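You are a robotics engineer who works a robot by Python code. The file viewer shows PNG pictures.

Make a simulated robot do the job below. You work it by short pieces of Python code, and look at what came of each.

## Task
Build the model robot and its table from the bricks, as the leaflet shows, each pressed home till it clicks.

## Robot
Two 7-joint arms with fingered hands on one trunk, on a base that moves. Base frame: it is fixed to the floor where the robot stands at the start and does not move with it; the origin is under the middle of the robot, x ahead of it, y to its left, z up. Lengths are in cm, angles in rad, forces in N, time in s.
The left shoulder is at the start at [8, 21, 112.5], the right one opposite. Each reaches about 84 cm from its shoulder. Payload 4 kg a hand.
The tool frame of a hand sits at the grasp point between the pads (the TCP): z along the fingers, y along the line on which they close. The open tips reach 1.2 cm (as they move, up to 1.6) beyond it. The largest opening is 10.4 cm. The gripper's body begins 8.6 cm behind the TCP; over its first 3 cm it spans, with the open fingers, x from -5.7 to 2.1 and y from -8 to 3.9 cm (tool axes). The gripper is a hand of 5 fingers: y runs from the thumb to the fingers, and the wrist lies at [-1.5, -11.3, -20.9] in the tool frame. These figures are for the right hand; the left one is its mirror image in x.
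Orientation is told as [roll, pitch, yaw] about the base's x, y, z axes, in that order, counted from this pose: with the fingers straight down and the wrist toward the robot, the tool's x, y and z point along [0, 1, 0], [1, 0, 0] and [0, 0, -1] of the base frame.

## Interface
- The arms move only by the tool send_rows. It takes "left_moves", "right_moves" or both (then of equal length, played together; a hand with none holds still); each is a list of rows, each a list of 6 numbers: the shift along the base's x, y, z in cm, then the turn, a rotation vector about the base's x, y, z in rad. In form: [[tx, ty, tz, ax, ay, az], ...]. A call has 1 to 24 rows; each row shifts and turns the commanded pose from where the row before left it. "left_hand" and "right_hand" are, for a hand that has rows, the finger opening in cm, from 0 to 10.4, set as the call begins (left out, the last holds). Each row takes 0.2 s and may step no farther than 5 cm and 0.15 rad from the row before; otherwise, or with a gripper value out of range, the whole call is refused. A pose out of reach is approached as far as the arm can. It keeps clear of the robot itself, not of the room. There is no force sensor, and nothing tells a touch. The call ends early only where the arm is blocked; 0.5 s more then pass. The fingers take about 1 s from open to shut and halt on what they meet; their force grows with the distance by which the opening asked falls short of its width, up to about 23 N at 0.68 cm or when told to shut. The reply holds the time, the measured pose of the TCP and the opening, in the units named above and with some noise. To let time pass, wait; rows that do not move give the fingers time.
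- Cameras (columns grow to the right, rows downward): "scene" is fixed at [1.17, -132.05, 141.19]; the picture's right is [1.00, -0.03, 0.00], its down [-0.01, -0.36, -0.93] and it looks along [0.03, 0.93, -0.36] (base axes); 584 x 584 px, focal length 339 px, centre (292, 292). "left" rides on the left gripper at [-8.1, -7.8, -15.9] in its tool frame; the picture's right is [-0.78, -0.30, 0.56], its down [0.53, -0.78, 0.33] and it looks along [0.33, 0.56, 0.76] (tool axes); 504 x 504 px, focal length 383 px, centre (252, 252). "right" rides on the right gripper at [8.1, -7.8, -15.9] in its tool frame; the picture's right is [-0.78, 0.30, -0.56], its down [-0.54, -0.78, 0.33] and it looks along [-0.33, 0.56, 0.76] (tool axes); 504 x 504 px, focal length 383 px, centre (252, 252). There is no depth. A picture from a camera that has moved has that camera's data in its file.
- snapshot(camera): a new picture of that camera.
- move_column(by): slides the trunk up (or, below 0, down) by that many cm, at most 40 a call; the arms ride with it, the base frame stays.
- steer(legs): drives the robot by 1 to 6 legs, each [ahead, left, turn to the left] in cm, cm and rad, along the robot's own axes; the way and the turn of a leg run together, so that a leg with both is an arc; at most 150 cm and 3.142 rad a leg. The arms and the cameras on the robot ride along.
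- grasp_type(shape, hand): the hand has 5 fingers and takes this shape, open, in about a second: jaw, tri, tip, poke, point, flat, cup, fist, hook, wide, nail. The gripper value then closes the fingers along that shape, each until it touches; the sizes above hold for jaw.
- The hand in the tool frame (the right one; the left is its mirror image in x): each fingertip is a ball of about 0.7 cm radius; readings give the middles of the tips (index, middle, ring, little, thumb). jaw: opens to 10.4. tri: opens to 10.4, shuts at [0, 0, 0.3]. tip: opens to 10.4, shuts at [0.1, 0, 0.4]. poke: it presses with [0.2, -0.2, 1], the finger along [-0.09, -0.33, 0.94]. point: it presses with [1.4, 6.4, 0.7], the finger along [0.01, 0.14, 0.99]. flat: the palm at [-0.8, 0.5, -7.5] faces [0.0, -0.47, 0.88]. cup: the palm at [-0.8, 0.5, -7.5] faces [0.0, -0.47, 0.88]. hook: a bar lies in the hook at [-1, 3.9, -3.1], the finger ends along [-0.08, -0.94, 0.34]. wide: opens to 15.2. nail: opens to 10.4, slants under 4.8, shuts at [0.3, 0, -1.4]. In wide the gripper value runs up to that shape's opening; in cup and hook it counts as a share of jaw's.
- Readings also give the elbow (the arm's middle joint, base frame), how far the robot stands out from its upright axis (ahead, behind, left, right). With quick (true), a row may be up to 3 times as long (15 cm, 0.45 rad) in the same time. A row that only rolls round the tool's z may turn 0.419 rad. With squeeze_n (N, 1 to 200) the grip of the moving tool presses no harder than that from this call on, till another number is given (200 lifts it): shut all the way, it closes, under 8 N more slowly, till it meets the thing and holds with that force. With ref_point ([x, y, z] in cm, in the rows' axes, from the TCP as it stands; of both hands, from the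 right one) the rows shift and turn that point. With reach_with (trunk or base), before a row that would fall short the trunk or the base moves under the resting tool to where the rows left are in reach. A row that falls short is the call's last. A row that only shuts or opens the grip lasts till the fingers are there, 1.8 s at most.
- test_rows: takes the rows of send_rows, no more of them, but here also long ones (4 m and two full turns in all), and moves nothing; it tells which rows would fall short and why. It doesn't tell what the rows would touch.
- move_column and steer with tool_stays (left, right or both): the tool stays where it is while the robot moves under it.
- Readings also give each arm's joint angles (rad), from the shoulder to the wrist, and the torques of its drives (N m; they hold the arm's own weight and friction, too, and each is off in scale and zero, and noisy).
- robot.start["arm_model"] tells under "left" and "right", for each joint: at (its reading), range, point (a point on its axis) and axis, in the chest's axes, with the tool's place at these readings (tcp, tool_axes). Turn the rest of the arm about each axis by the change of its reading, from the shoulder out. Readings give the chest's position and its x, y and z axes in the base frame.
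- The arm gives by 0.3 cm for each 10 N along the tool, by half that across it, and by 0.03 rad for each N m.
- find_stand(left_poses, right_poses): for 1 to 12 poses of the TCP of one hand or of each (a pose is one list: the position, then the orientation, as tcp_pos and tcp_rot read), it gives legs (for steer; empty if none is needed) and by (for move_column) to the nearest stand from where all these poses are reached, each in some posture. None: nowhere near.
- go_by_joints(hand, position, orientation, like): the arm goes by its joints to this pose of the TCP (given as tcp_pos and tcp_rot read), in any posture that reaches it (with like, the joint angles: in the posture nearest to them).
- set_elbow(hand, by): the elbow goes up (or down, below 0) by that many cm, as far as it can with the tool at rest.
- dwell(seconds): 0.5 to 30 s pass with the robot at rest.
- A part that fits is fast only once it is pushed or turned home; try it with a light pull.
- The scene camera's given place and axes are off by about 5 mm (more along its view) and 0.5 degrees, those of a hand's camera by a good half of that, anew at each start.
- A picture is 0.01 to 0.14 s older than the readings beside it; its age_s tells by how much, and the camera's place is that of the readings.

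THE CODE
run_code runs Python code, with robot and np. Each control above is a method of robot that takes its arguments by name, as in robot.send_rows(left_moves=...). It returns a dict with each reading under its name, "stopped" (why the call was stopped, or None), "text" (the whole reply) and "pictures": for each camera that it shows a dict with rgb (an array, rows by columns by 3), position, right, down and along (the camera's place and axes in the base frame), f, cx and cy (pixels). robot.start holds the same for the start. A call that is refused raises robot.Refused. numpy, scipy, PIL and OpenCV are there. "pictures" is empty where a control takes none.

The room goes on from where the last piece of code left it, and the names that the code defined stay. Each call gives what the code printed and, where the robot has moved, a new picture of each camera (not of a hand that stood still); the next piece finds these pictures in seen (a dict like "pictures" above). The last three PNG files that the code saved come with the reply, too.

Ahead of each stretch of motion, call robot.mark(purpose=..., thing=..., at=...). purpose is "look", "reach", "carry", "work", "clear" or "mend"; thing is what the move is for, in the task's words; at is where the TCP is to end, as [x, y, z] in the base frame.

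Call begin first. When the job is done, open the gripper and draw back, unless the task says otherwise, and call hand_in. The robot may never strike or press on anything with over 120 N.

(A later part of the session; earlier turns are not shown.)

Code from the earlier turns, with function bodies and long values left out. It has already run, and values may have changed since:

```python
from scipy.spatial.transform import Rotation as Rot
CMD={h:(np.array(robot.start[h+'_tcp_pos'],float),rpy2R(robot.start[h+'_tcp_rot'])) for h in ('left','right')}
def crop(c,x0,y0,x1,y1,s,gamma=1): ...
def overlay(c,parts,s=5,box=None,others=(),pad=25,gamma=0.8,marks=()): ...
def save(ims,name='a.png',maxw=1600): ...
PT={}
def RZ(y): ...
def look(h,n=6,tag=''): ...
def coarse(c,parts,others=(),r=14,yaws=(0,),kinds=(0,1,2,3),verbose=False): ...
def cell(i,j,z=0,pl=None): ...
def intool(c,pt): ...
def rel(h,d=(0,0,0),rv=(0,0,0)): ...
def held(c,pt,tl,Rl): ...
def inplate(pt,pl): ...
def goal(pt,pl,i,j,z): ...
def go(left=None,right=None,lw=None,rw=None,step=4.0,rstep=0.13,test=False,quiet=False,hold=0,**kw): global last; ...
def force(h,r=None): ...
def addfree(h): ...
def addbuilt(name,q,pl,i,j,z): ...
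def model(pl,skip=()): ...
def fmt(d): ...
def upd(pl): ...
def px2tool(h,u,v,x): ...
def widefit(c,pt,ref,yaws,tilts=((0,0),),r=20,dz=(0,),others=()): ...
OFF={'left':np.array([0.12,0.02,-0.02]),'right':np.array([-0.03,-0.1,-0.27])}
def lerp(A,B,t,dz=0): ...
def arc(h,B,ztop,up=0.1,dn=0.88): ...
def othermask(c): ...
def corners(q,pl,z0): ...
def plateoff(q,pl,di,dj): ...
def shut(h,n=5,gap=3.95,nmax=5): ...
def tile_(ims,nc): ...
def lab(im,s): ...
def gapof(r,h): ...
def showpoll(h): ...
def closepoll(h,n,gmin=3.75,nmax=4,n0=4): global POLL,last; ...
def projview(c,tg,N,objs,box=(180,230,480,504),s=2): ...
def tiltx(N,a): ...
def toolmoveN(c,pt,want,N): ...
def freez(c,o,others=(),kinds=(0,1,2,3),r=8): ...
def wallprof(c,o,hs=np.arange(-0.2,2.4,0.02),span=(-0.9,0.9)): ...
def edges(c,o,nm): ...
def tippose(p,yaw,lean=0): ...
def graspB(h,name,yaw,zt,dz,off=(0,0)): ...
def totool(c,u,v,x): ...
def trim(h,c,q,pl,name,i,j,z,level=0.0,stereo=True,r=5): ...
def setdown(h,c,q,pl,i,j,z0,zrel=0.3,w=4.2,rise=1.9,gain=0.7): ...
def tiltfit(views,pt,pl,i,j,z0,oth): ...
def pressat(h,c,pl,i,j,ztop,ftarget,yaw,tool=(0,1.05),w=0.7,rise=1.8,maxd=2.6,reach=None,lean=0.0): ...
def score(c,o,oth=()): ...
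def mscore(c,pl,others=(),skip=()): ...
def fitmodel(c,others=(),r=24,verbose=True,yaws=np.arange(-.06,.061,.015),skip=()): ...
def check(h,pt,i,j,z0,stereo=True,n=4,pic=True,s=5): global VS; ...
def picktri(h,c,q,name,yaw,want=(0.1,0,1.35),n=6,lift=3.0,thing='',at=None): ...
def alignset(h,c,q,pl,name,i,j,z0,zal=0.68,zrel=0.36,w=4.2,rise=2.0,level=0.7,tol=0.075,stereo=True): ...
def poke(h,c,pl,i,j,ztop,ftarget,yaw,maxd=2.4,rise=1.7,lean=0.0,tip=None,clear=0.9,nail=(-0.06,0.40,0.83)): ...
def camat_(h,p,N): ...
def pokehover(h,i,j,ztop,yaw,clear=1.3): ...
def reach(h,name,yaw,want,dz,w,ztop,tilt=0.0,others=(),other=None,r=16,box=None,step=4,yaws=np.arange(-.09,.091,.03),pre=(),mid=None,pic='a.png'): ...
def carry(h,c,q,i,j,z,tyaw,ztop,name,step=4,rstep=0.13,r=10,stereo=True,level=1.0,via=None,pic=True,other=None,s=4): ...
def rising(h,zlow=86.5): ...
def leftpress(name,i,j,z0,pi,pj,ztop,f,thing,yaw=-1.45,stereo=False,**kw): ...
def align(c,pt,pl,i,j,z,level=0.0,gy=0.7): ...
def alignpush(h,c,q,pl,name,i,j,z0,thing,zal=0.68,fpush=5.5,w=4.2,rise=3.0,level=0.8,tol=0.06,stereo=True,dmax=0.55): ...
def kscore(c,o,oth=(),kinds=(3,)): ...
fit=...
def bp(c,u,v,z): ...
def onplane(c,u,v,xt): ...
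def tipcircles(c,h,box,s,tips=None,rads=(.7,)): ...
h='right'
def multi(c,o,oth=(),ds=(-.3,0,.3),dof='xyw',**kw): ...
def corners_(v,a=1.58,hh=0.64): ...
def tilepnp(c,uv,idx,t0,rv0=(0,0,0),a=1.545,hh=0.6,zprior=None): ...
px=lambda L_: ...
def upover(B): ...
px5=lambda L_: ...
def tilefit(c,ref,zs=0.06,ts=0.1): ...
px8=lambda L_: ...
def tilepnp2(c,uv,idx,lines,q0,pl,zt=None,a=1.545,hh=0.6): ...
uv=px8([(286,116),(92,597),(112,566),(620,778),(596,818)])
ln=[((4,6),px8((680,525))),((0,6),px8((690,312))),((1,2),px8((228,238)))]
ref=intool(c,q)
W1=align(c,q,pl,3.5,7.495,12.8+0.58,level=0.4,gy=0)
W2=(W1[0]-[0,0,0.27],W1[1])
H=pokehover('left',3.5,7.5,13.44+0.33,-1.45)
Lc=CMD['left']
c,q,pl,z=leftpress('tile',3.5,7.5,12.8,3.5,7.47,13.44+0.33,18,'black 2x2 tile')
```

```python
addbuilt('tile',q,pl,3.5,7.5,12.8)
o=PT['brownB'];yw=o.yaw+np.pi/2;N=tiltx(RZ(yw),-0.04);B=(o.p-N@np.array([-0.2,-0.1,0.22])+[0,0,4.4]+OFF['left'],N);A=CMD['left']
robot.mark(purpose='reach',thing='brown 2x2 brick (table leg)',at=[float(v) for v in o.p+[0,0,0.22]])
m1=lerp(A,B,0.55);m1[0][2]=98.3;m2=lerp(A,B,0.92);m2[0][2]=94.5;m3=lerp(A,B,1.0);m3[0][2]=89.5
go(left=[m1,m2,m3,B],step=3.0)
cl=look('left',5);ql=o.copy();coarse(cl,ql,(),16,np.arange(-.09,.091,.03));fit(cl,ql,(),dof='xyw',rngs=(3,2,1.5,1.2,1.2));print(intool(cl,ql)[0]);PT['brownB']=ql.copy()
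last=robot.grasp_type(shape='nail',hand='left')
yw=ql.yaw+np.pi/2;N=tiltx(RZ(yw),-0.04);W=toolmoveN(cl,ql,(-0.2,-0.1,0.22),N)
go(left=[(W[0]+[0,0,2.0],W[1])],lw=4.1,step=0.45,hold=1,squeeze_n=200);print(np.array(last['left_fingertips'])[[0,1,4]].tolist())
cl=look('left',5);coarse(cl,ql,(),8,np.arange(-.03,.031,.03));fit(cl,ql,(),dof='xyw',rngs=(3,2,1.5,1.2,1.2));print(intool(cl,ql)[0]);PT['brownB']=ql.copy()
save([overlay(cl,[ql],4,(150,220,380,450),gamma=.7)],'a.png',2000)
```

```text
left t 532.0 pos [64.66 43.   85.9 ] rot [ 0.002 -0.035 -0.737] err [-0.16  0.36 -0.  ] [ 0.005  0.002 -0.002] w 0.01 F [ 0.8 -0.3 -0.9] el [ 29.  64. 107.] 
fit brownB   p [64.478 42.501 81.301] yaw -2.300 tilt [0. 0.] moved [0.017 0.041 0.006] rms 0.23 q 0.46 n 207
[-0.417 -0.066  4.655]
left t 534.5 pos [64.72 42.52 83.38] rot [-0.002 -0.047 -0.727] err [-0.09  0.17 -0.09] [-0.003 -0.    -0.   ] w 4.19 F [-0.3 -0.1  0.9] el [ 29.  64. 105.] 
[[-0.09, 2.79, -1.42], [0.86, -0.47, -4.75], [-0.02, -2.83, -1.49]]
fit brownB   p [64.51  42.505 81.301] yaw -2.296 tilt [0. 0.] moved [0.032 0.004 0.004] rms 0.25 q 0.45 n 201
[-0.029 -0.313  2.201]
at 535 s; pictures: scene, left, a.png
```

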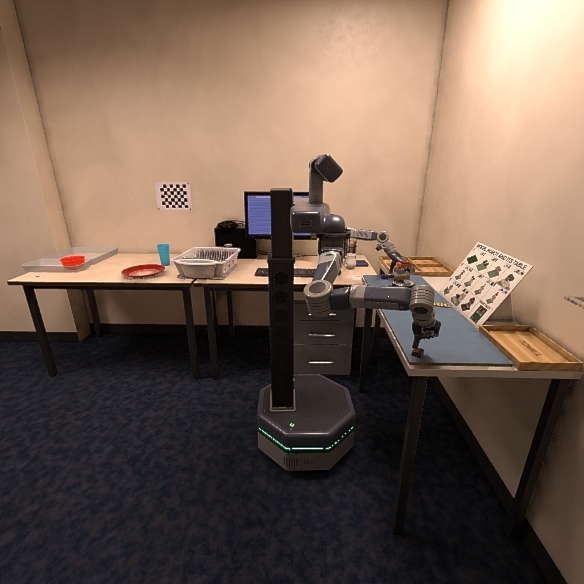

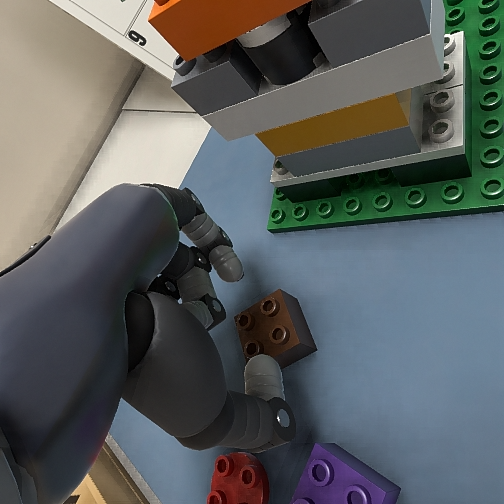

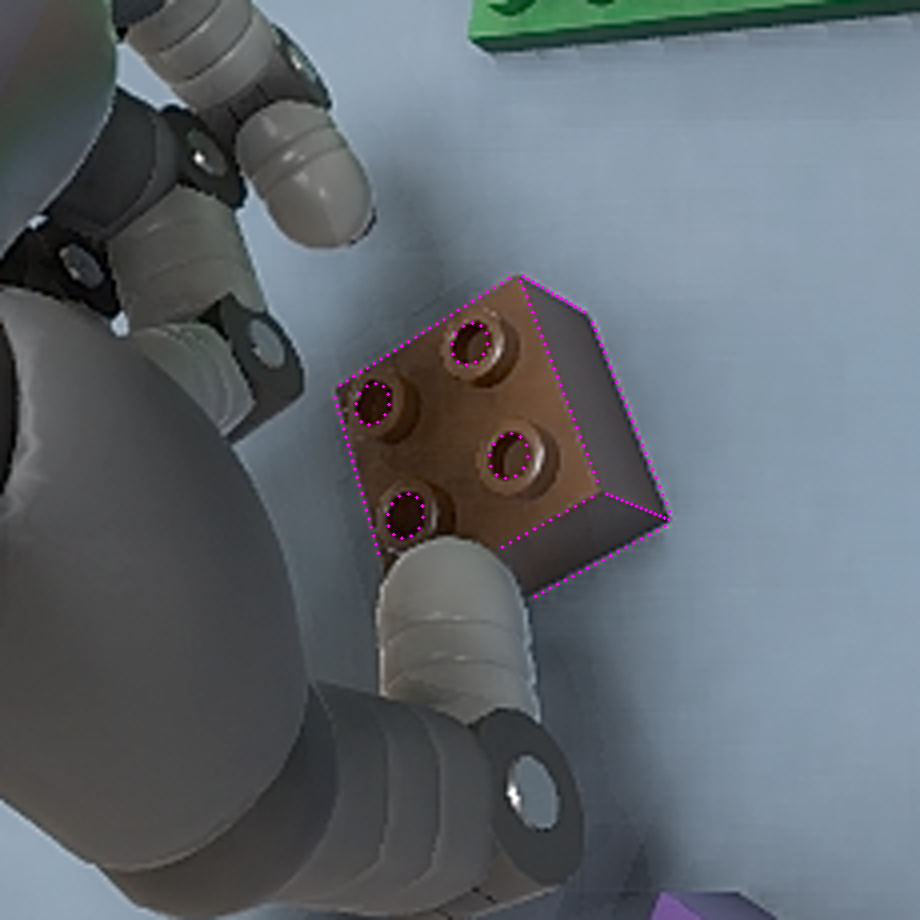

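```python
qp=PT['purple'].copy();coarse(cl,qp,(),12,np.arange(-.06,.061,.03));fit(cl,qp,(),dof='xyw',rngs=(3,2,1.5,1.2,1.2));PT['purple']=qp.copy()
for xt in (-0.6,-0.9,-1.2): print('IP disc',onplane(cl,283,418,xt).round(2),'rear',onplane(cl,290,441,xt).round(2))
print('middle disc',onplane(cl,217,306,0.1).round(2))
for want in ((-0.2,-0.1,0.22),(-0.6,-0.25,0.22)):
    tg=ql.p-N@np.array(want);cs=qp.p+np.array([[sx*1.58,sy*1.58,1.92] for sx,sy in ((-1,-1),(1,-1),(1,1),(-1,1))])@qp.R.T;print(((cs-tg)@N).round(2).tolist())
save([overlay(cl,[qp],5,(200,350,420,504),gamma=.7)],'a.png',2000)
```

```text
fit purple   p [58.309 47.456 81.301] yaw -1.603 tilt [0. 0.] moved [-0.004  0.031  0.02 ] rms 0.17 q 0.51 n 121
IP disc [-0.6  -4.88 -1.87] rear [-0.6  -5.74 -1.92]
IP disc [-0.9  -5.   -2.43] rear [-0.9  -5.82 -2.48]
IP disc [-1.2  -5.11 -2.99] rear [-1.2  -5.9  -3.04]
middle disc [ 0.1   0.33 -3.16]
[[-0.44, -10.16, -2.1], [-2.86, -8.14, -2.02], [-0.84, -5.72, -1.93], [1.59, -7.74, -2.01]]
[[-0.84, -10.31, -2.1], [-3.26, -8.29, -2.02], [-1.24, -5.87, -1.93], [1.19, -7.89, -2.01]]
at 535 s; pictures: a.png
```

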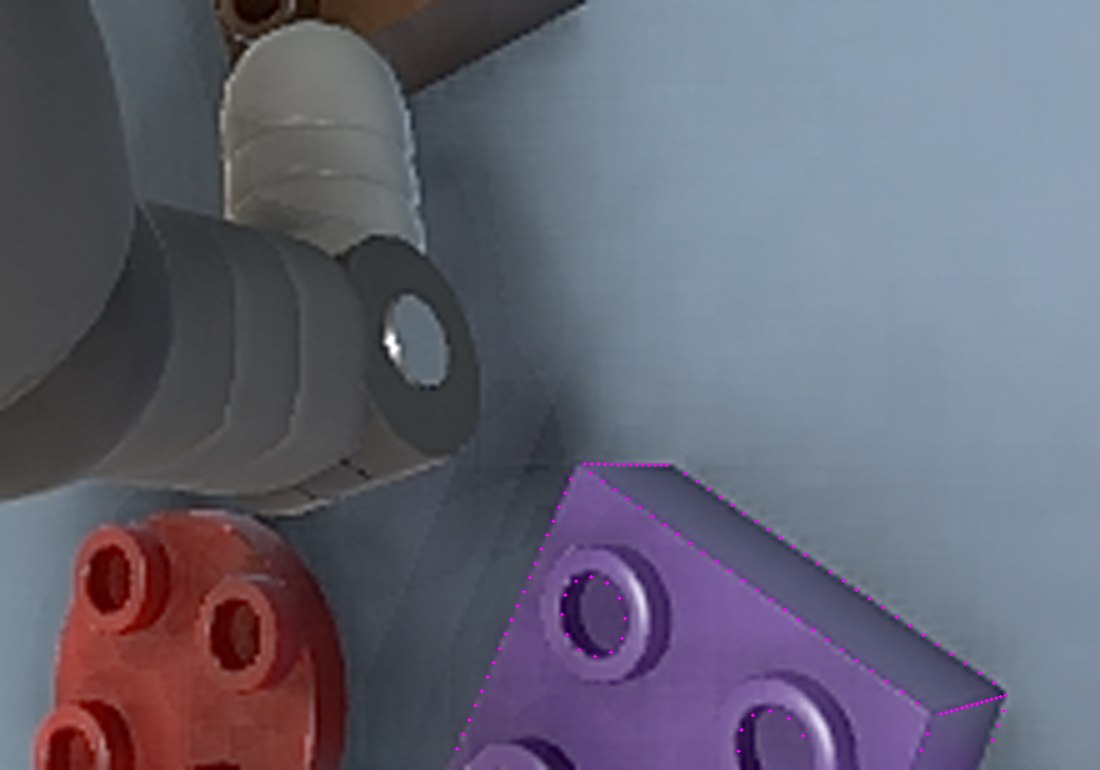

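```python
h='left';addfree(h);want=(-0.5,-0.15,0.2);yw=ql.yaw+np.pi/2;N=tiltx(RZ(yw),-0.04);W=toolmoveN(cl,ql,want,N)
go(left=[(W[0]+[0,0,1.5],W[1]),W],step=0.5,lw=3.75);print(np.array(last['left_fingertips'])[[0,1,4]].tolist())
cl=look('left',4);q1=ql.copy();fit(cl,q1,(),dof='xyw',rngs=(4,3,2,1.5,1.2,1.2));print(intool(cl,q1)[0])
if abs(force(h)[2])<2.5:
    closepoll(h,4,gmin=3.9,nmax=3,n0=4);showpoll(h);print(last['left_grip_width'])
    robot.mark(purpose='carry',thing='brown 2x2 brick (table leg)',at=[float(v) for v in cell(1.5,0.5,0.2)])
    go(left=[rel(h,(0,0,1.8))],step=0.6,hold=1);print(np.array(last['left_fingertips'])[[0,1,4]].tolist())
    c=look(h,4);q=widefit(c,q1,intool(cl,q1),yaws=(-0.08,0,0.08),dz=(0,0.5,1.6),r=10)
    save([overlay(cl,[q1],5,(190,240,340,440),gamma=.7),overlay(c,[q],5,(190,240,340,440),gamma=.7)],'a.png',2000)
```

```text
left t 535.8 pos [64.99 42.91 81.3 ] rot [ 0.002 -0.041 -0.725] err [-0.08  0.17 -0.17] [-0.005 -0.001 -0.002] w 3.59 F [-0.4  0.1  0.4] el [ 29.  63. 105.] 
[[-0.15, 2.48, -1.42], [0.86, -0.47, -4.75], [-0.2, -2.63, -1.43]]
fit brownB   p [64.344 42.56  81.301] yaw -2.297 tilt [0. 0.] moved [-0.166  0.055 -0.001] rms 0.28 q 0.38 n 161
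[-0.589 -0.092 -0.013]
  t 537.2 gap 4.34 z 81.35 F [ 0.1 -0.   0.4] [[-0.16, 2.14, -1.26], [-0.24, -2.2, -1.54]]
  t 537.6 gap 4.34 z 81.34 F [ 0.2  0.  -0.1] [[-0.16, 2.14, -1.26], [-0.24, -2.2, -1.54]]
2.69
left t 538.7 pos [64.79 42.93 83.11] rot [ 0.003 -0.039 -0.726] err [-0.28  0.19 -0.16] [-0.002 -0.001 -0.003] w 2.69 F [ 0.5 -0.3 -0.4] el [ 29.  63. 105.] 
[[-0.16, 2.14, -1.26], [0.91, -0.36, -5.52], [-0.24, -2.2, -1.54]]
  score 0.50 in tool [-0.442  0.082  0.348] yaw -2.304 tilt [-0.018 -0.005] z 82.9
  score 0.49 in tool [-0.479  0.025  0.259] yaw -2.300 tilt [-0.014 -0.009] z 82.99
  score 0.21 in tool [-0.466  0.006  1.557] yaw -2.327 tilt [-0.144 -0.01 ] z 81.69
at 539 s; pictures: scene, left, a.png
```

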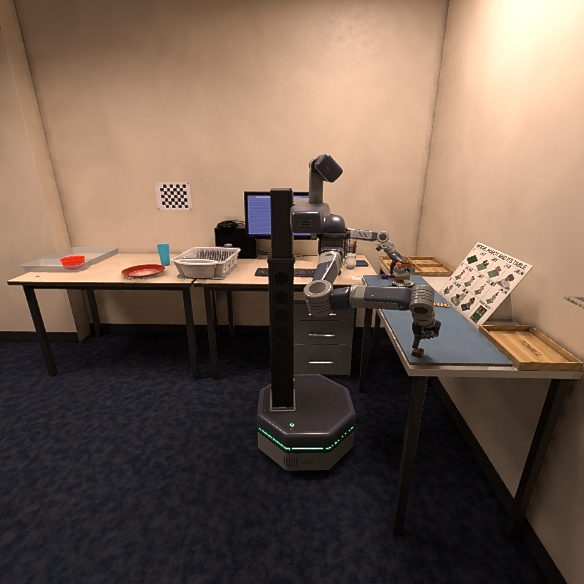

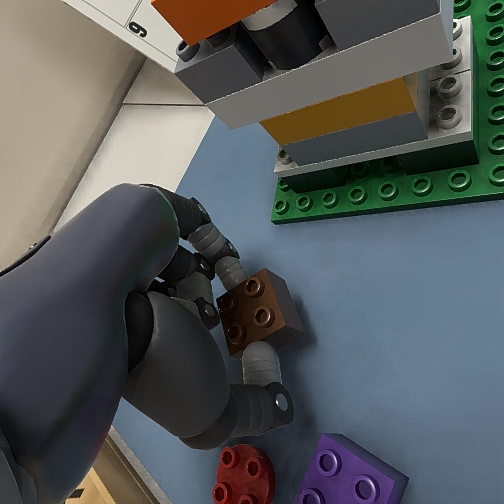

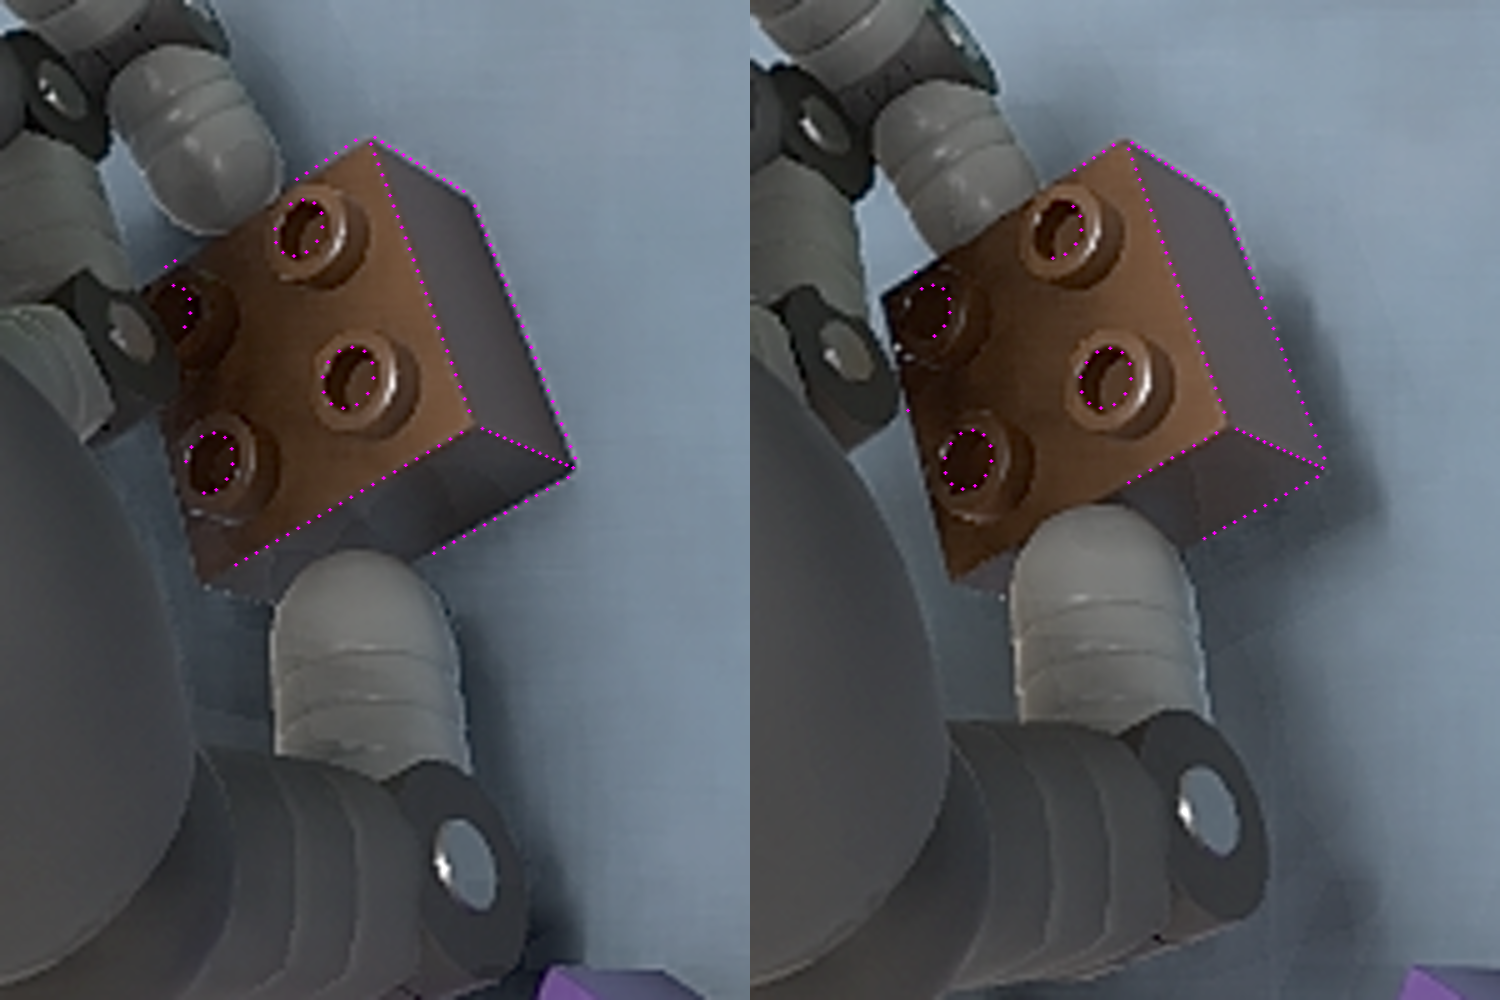

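```python
q=held(c,q1,np.array([-0.56,-0.07,0.06]),intool(c,q)[1]);fit(c,q,(),dof='xyzuvw',prior={'z':.02,'u':.05,'v':.05},rngs=(2,1.5,1.2,1.2));print(intool(c,q))
def overtop(h,zt=97.3):
    def f(B):
        A=CMD[h];out=[]
        for t,z in ((0.02,0.45*A[0][2]+0.55*zt),(0.12,zt-1.0),(0.3,zt+0.3),(0.65,zt+0.5),(0.88,zt-1.0),(0.98,0.5*(zt+B[0][2]))):
            w=lerp(A,B,t);w[0][2]=z;w=(w[0],lerp(A,B,np.clip(t*1.1+0.05,0,1))[1]);out.append(w)
        return out+[B]
    return f
c,q,pl,k=carry('left',c,q,1.5,0.5,1.4,0.29,97,'brownB',via=overtop('left'),level=0.6,stereo=False,step=3.2,s=5)
```

```text
fit brownB   p [64.516 42.607 83.183] yaw -2.296 tilt [-0.013 -0.018] moved [ 0.008 -0.008 -0.001  0.012  0.004  0.008] rms 0.22 q 0.42 n 140
(array([-0.548, -0.081,  0.06 ]), array([[-1.   , -0.   , -0.02 ],
       [-0.001,  0.999,  0.043],
       [ 0.02 ,  0.043, -0.999]]))
left t 542.7 pos [62.82 21.23 83.17] rot [-0.011 -0.032  0.279] err [-0.24  0.09 -0.1 ] [ 0.002 -0.006 -0.006] w 2.64 F [-0.7 -0.1  2.2] el [ 47.  48. 111.] 
   tips [[-0.19, 2.01, -1.36], [0.91, -0.36, -5.52], [-0.24, -2.2, -1.54]]
fit brownB   p [62.399 20.335 83.218] yaw -1.283 tilt [0.017 0.011] moved [ 0.076  0.067 -0.009 -0.015  0.001 -0.03 ] rms 0.41 q 0.17 n 170
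   mono   i 1.026 j 0.413 z 1.377 yaw 0.003 tilt [ 0.006 -0.018] in tool [-0.863 -0.557  0.059]
at 543 s; pictures: scene, left, a.png
```

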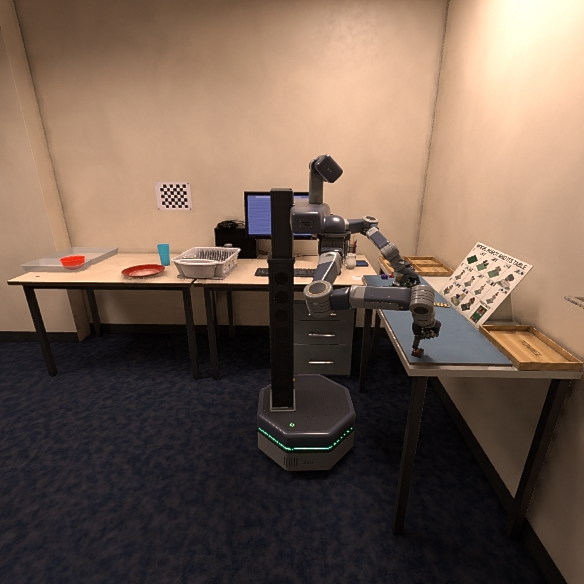

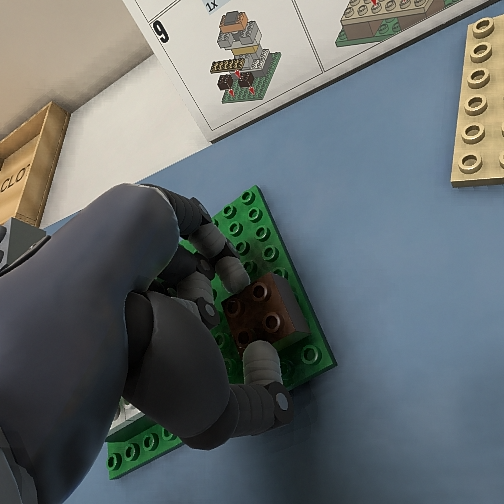

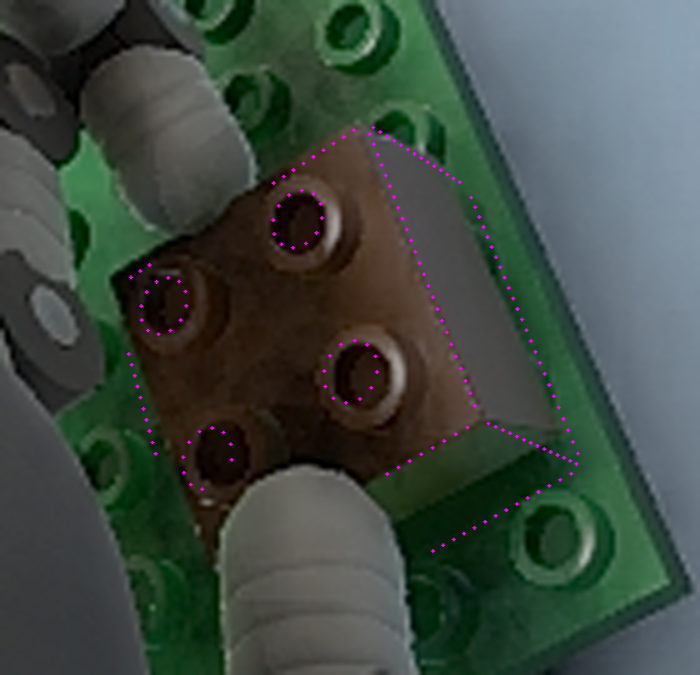

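```python
Rl0=np.array([[-1,0,0],[0,1,0.04],[0,0.04,-1.]]);Rl0=Rot.from_matrix(Rl0).as_matrix()
q=widefit(c,PT['brownB'],(np.array([-0.5,-0.07,0.06]),Rl0),yaws=(-0.05,0,0.05),dz=(0.4,0.7,1.0),tilts=((0,0),(0,.1),(0,-.1)),r=10,others=model(pl));print(fmt(inplate(q,pl)),intool(c,q))
save([overlay(c,[q],6,(190,240,345,420),gamma=.6),overlay(c,[pl],3,(90,170,350,490),others=[q],gamma=.6)],'a.png',2000)
```

```text
score 0.43 in tool [-0.454  0.255  0.899] yaw -1.305 tilt [-0.142 -0.042] z 82.4
  score 0.42 in tool [-0.465  0.241  0.871] yaw -1.305 tilt [-0.141 -0.043] z 82.43
  score 0.42 in tool [-0.467  0.24   0.87 ] yaw -1.305 tilt [-0.142 -0.042] z 82.43
i 1.552 j 0.659 z 0.557 yaw -0.019 tilt [-0.     0.149] (array([-0.454,  0.255,  0.899]), array([[-1.   , -0.015, -0.013],
       [-0.013,  0.993, -0.118],
       [ 0.015, -0.118, -0.993]]))
at 543 s; pictures: a.png
```

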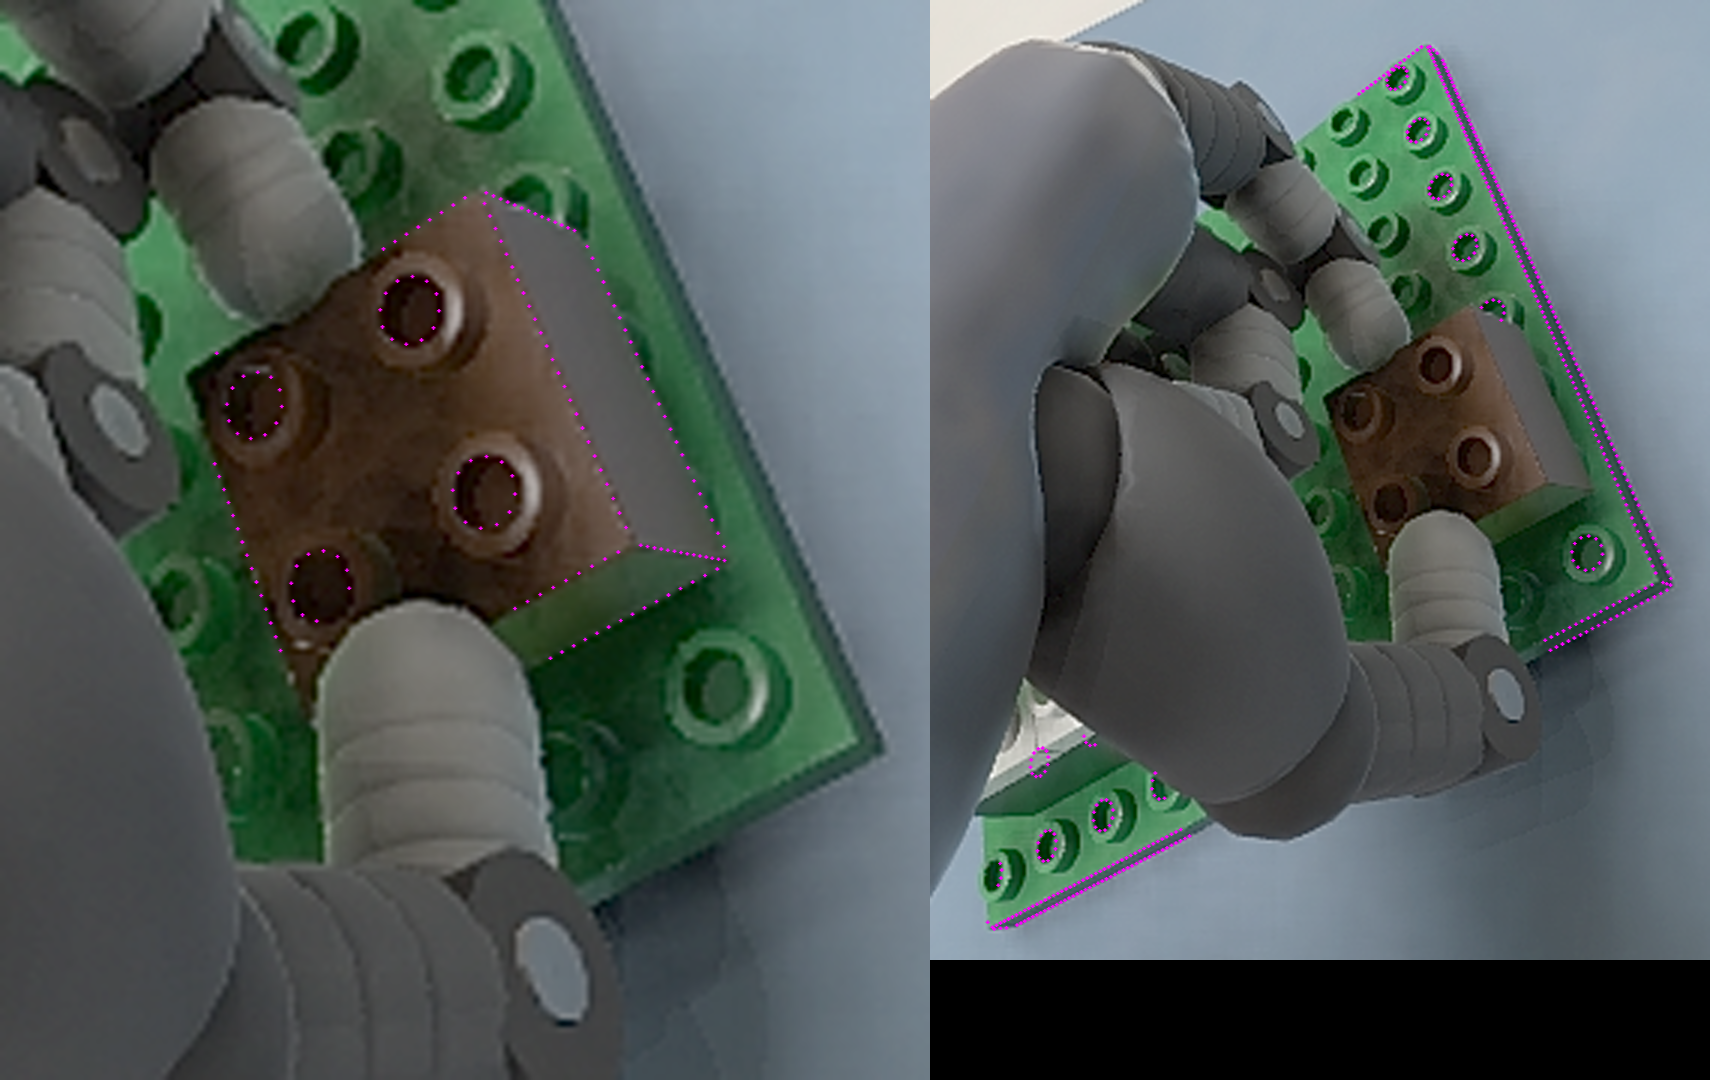

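```python
t_,Rl_=intool(c,q);q=held(c,q,np.array([-0.57,0.13,0.68]),Rl_);fit(c,q,model(pl),dof='xyzuvw',prior={'z':.02,'u':.1,'v':.1},rngs=(2,1.5,1.2,1.2));print(fmt(inplate(q,pl)),intool(c,q)[0])
ref=intool(c,q);go(left=[align(c,q,pl,1.5,0.5,0.66,level=0.9,gy=0.8)],step=0.6,rstep=0.08)
c=look('left',5);q=held(c,PT['brownB'],*ref);pl=fitmodel(c,[q]);upd(pl);q=widefit(c,PT['brownB'],ref,yaws=(-0.04,0,0.04),dz=(0,0.25),tilts=((0,0),(.08,0),(-.08,0)),r=8,others=model(pl));print(fmt(inplate(q,pl)))
qq=held(c,q,intool(c,q)[0]-0.22*np.array([.48,.5,1]),intool(c,q)[1]);fit(c,qq,model(pl),dof='xyzuvw',prior={'z':.02,'u':.1,'v':.1},rngs=(2,1.5,1.2,1.2));print(fmt(inplate(qq,pl)),intool(c,qq)[0])
save([overlay(c,[qq],6,(190,240,345,420),gamma=.6),overlay(c,[goal(qq,pl,1.5,.5,.35)],6,(190,240,345,420),gamma=.6)],'a.png',2000)
```

```text
fit brownB   p [62.982 20.79  82.61 ] yaw -1.300 tilt [-0.132 -0.03 ] moved [ 0.003  0.008 -0.001 -0.012  0.01   0.004] rms 0.34 q 0.31 n 171
i 1.457 j 0.583 z 0.769 yaw -0.014 tilt [0.008 0.136] [-0.579  0.111  0.685]
left t 543.3 pos [63.06 21.06 83.09] rot [-0.004  0.092  0.295] err [-0.18  0.02 -0.08] [ 0.002 -0.005 -0.002] w 2.64 F [ 1.1  0.  -0.1] el [ 47.  49. 111.] 
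   base(left) [64.34 27.65 81.27] yaw 1.860 score 0.48
  score 0.42 in tool [-0.451  0.249  0.901] yaw -1.301 tilt [-0.021 -0.036] z 82.3
  score 0.42 in tool [-0.451  0.25   0.9  ] yaw -1.301 tilt [-0.021 -0.036] z 82.3
  score 0.42 in tool [-0.45   0.252  0.901] yaw -1.302 tilt [-0.022 -0.036] z 82.3
i 1.664 j 0.570 z 0.428 yaw -0.020 tilt [-0.028  0.033]
fit brownB   p [63.274 20.681 82.531] yaw -1.300 tilt [-0.022 -0.041] moved [ 0.009  0.017 -0.001  0.005 -0.002  0.001] rms 0.33 q 0.31 n 171
i 1.620 j 0.517 z 0.657 yaw -0.019 tilt [-0.032  0.036] [-0.535  0.159  0.68 ]
at 543 s; pictures: scene, left, a.png
```

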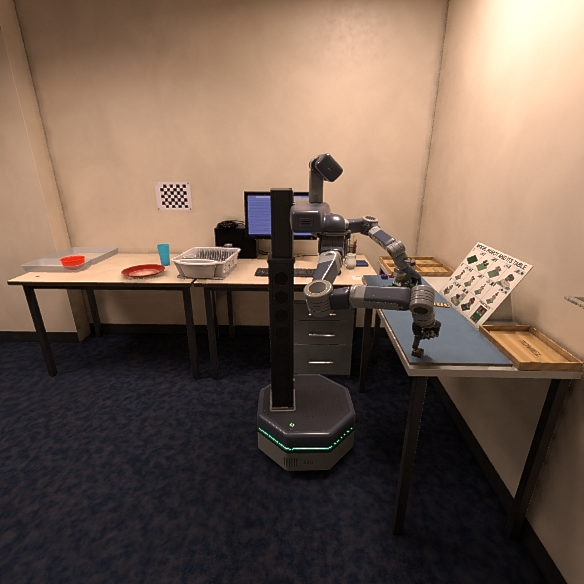

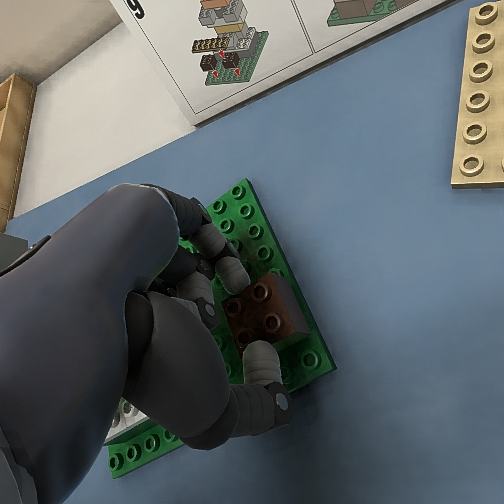

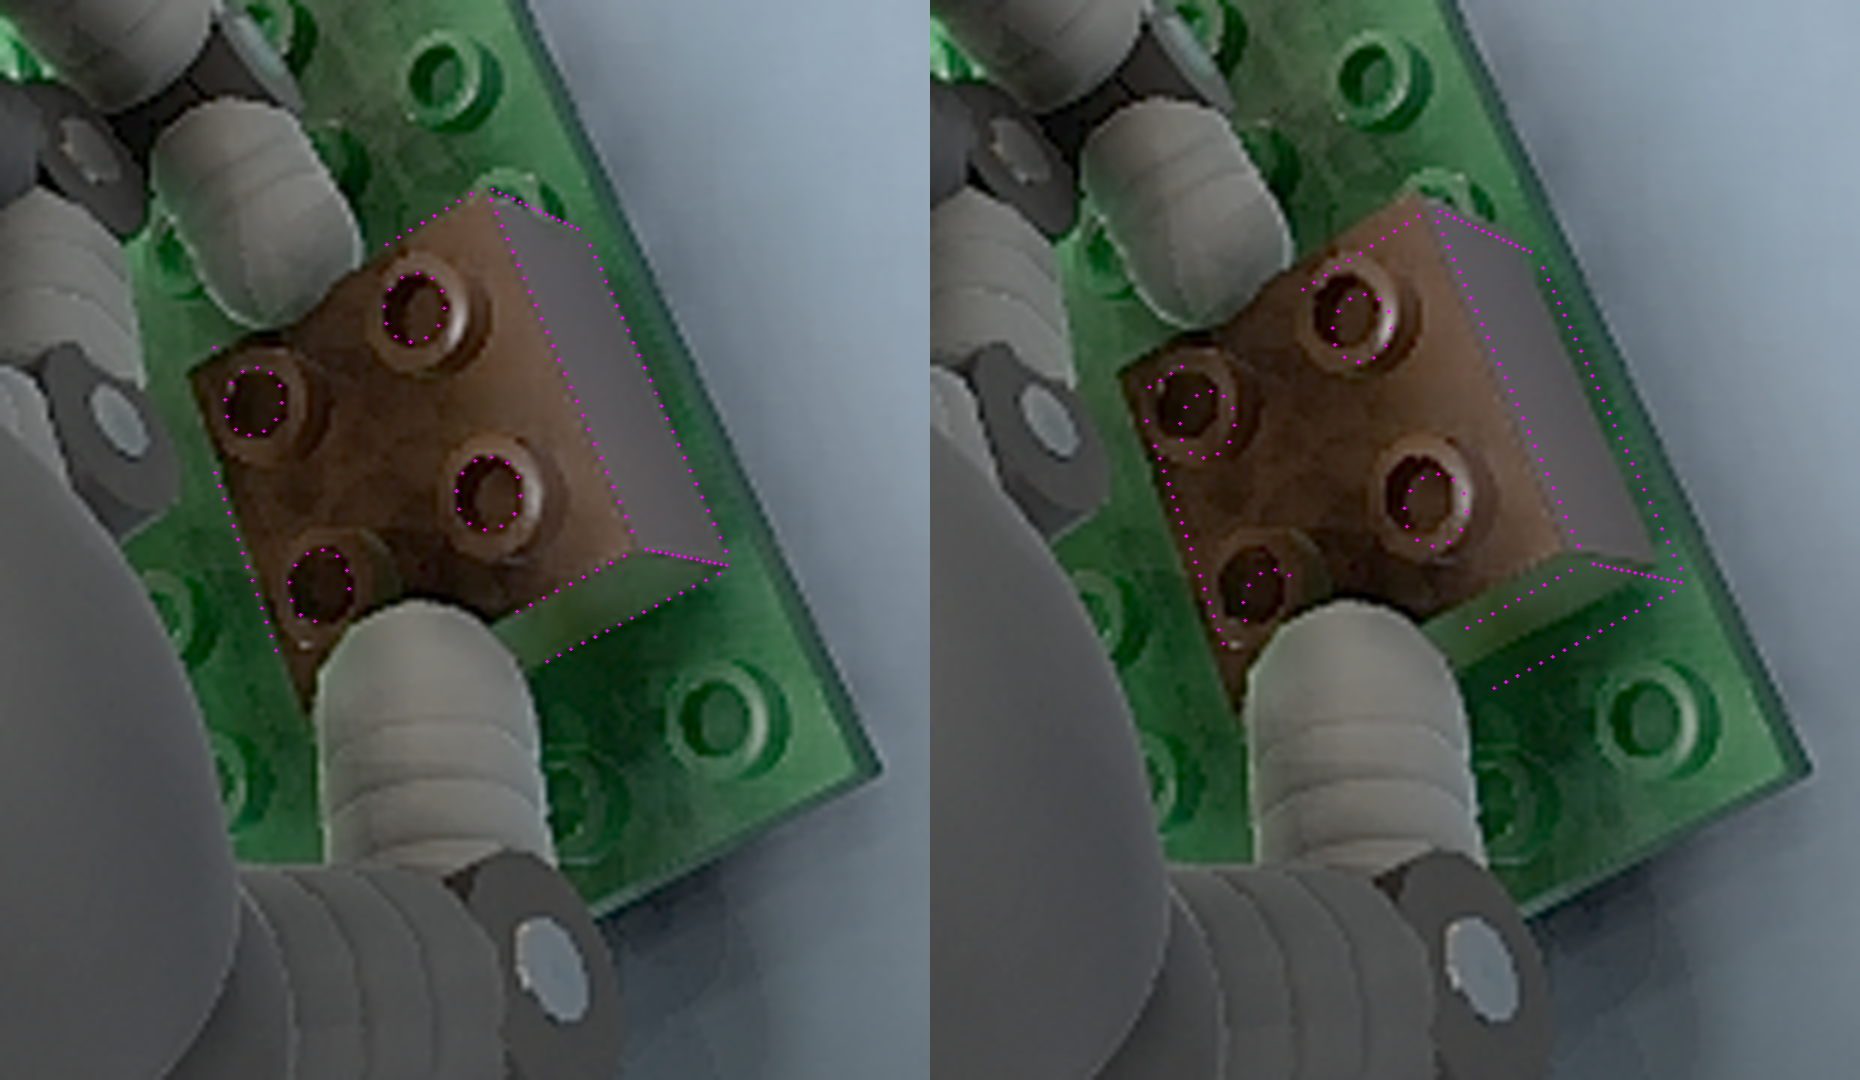

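```python
q=qq;ref=intool(c,q)
W1=align(c,q,pl,1.505,0.49,0.58,level=0.5,gy=0.8);W2=(W1[0]-[0,0,0.3],W1[1])
go(left=[W1,W2],step=0.22)
c=look('left',5);q=held(c,PT['brownB'],*ref);pl=fitmodel(c,[q]);upd(pl);coarse(c,q,model(pl),5,(-.03,0,.03));fit(c,q,model(pl),dof='xyzuvw',prior={'z':.03,'u':.1,'v':.1},rngs=(2,1.5,1.2,1.2));print(fmt(inplate(q,pl)),intool(c,q)[0])
save([overlay(c,[q],6,(190,240,345,420),gamma=.6),overlay(c,[goal(q,pl,1.5,.5,.35)],6,(190,240,345,420),gamma=.6)],'a.png',2000)
```

```text
left t 544.1 pos [62.96 21.1  82.92] rot [-0.019  0.11   0.307] err [-0.11  0.14  0.13] [ 0.003 -0.004 -0.003] w 2.66 F [-0.2  0.1  5.8] el [ 47.  49. 110.] 
   base(left) [64.41 27.67 81.16] yaw 1.859 score 0.51
fit brownB   p [63.077 20.563 82.215] yaw -1.264 tilt [-0.001  0.006] moved [-0.016 -0.003 -0.002 -0.028  0.005 -0.006] rms 0.32 q 0.32 n 171
i 1.441 j 0.478 z 0.451 yaw 0.019 tilt [ 0.006 -0.   ] [-0.58   0.118  0.688]
at 544 s; pictures: scene, a.png
```

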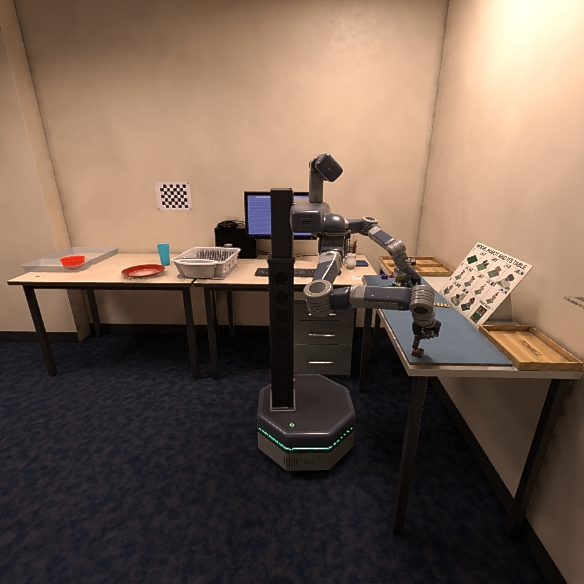

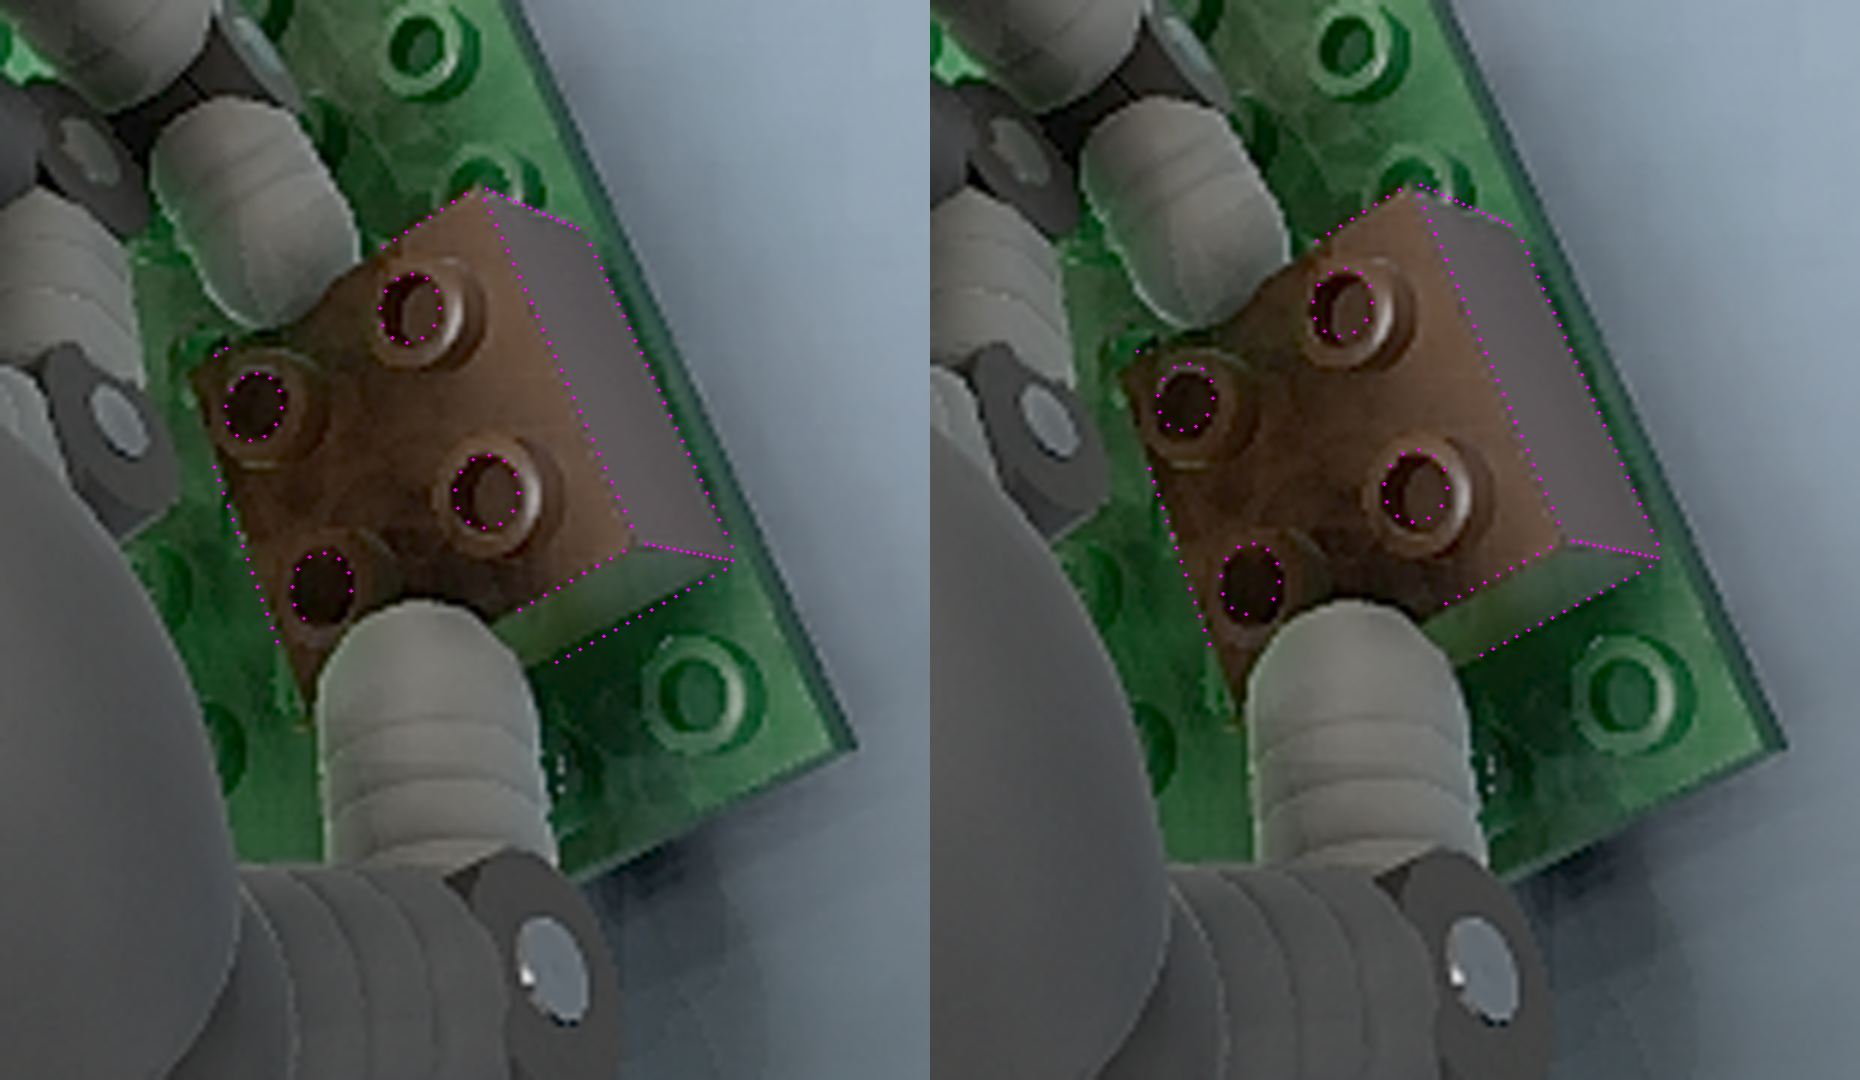

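```python
PT['brownB'].R=q.R.copy()
robot.mark(purpose='clear',thing='brown 2x2 brick (table leg)',at=[float(v) for v in CMD[h][0]+[0,0,3.8]])
go(left=[rel(h,(0,0,0.12))],lw=3.8,hold=2,squeeze_n=200)
H=pokehover('left',1.5,0.5,1.92+0.35,0.29,clear=1.5)
go(left=[rel(h,(0,0,1.8)),H],step=1.0)
c,q,pl,z=check(h,PT['brownB'],1.5,0.5,0,stereo=False,s=6)
if 0.15<z<0.45 and abs(q.R[2,2])>0.997:
    last=robot.grasp_type(shape='poke',hand='left');print(last['left_fingertips'],last['left_grip_width'])
```

```text
left t 545.1 pos [62.85 20.96 82.65] rot [-0.017  0.112  0.307] err [-0.22 -0.   -0.26] [ 0.004 -0.002 -0.003] w 3.82 F [ 0.1 -0.2 -0.5] el [ 47.  49. 110.] 
left t 546.5 pos [62.73 20.92 86.74] rot [-0.003 -0.004  0.289] err [-0.09  0.26 -0.04] [-0.002 -0.005 -0.001] w 3.72 F [-0.1 -0.1  0.6] el [ 47.  49. 113.] 
   base(left) [64.31 27.6  81.2 ] yaw 1.862 score 0.48
fit brownB   p [63.057 20.524 82.212] yaw -1.278 tilt [-0.036  0.   ] moved [ 0.027  0.002  0.053 -0.017  0.023  0.002] rms 0.33 q 0.33 n 227
    i 1.485 j 0.484 z 0.410 yaw 0.003 tilt [0.01  0.033] 
    corners {'i0.5 j1.5': 0.34, 'i2.5 j1.5': 0.45, 'i0.5 j-0.5': 0.37, 'i2.5 j-0.5': 0.48}
[[-0.18, 0.44, 0.33], [0.88, -0.42, -4.16], [2.52, -0.73, -5.02], [3.89, -0.91, -5.31], [-1.11, 0.1, -3.9]] 0.0
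at 548 s; pictures: scene, left, a.png
```

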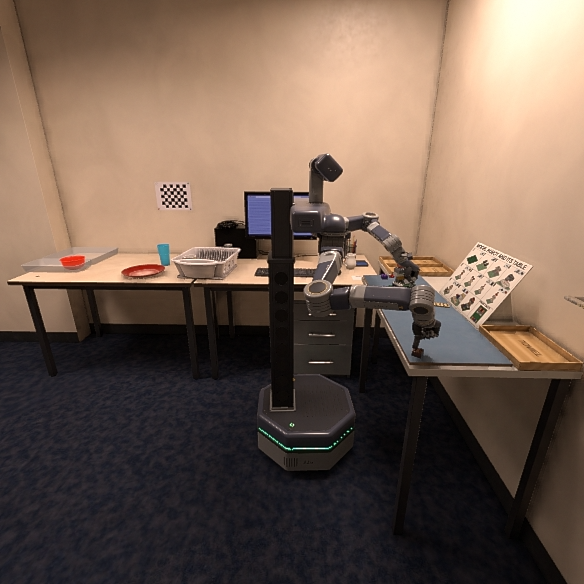

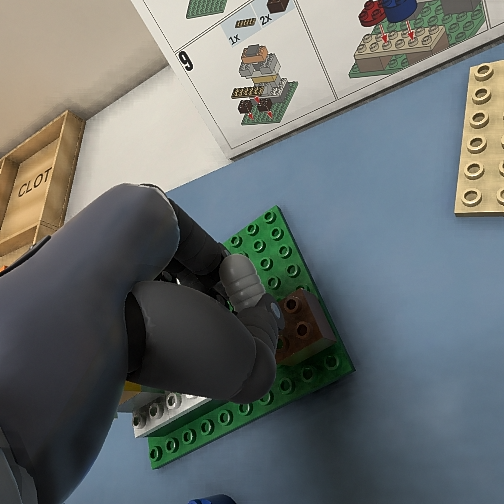

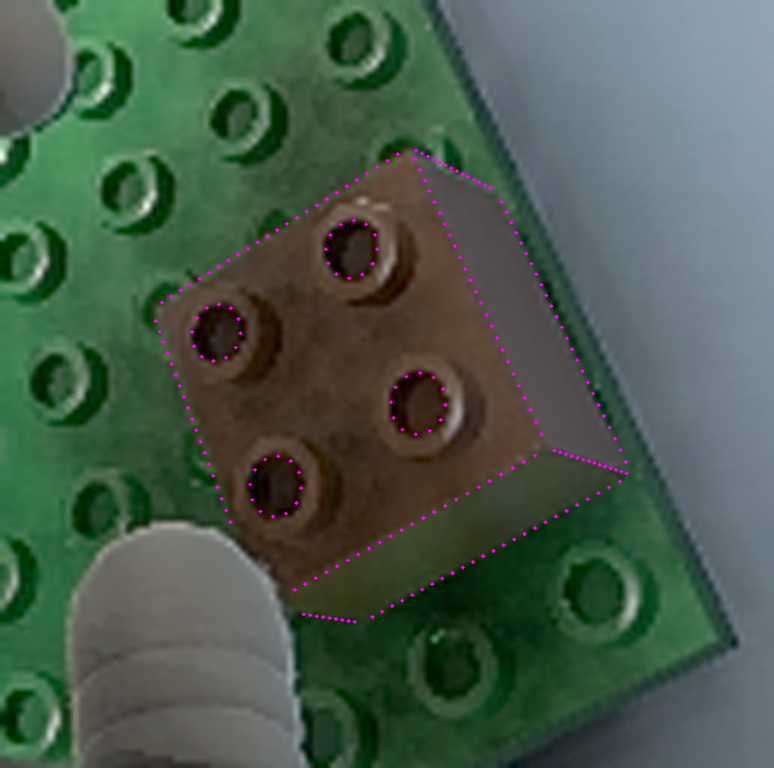

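```python
robot.mark(purpose='work',thing='brown 2x2 brick (table leg)',at=[float(v) for v in cell(1.5,0.5,1.92+0.9)])
go(left=[rel('left',(0,0,-0.3))],hold=1);print(last['left_fingertips'])
c,q,pl,z=leftpress('brownB',1.5,0.5,0,1.5,0.5,1.92+0.37,18,'brown 2x2 brick (table leg)',yaw=0.29)
```

```text
left t 548.7 pos [62.76 20.83 86.3 ] rot [-0.003 -0.003  0.289] err [-0.06  0.17 -0.18] [-0.002 -0.004 -0.001] w 0.0 F [-0.5  0.2  1.2] el [ 47.  49. 112.] 
[[-0.21, 0.0, 0.24], [0.93, -0.4, -4.63], [2.5, -0.74, -5.54], [3.7, -0.86, -6.09], [-0.74, -0.32, -4.12]]
   base(left) [64.29 27.38 81.24] yaw 1.859 score 0.37
   tip [-0.21, 0.0, 0.24]
    (0.55, 85.02, [0.2, 0.5, 8.3], [-0.29, -0.15, 0.14])
    (1.11, 84.9, [1.0, 0.6, 17.4], [-0.29, -0.15, 0.14])
    (1.31, 84.83, [0.9, 1.4, 20.1], [-0.29, -0.15, 0.14])
left t 553.0 pos [62.64 20.27 86.68] rot [-0.001 -0.003  0.288] err [-0.27  0.09  0.02] [-0.001 -0.005 -0.004] w 0.0 F [ 0.3 -0.2 -0. ] el [ 48.  48. 113.] 
   base(left) [64.35 27.34 81.37] yaw 1.860 score 0.39
fit brownB   p [63.05  20.259 81.999] yaw -1.286 tilt [0.021 0.02 ] moved [-0.018  0.011  0.034 -0.021  0.021 -0.005] rms 0.33 q 0.28 n 201
    i 1.460 j 0.492 z 0.035 yaw -0.005 tilt [ 0.014 -0.026] 
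    corners {'i0.5 j1.5': 0.05, 'i2.5 j1.5': -0.03, 'i0.5 j-0.5': 0.1, 'i2.5 j-0.5': 0.02}
at 553 s; pictures: scene, left, a.png
```

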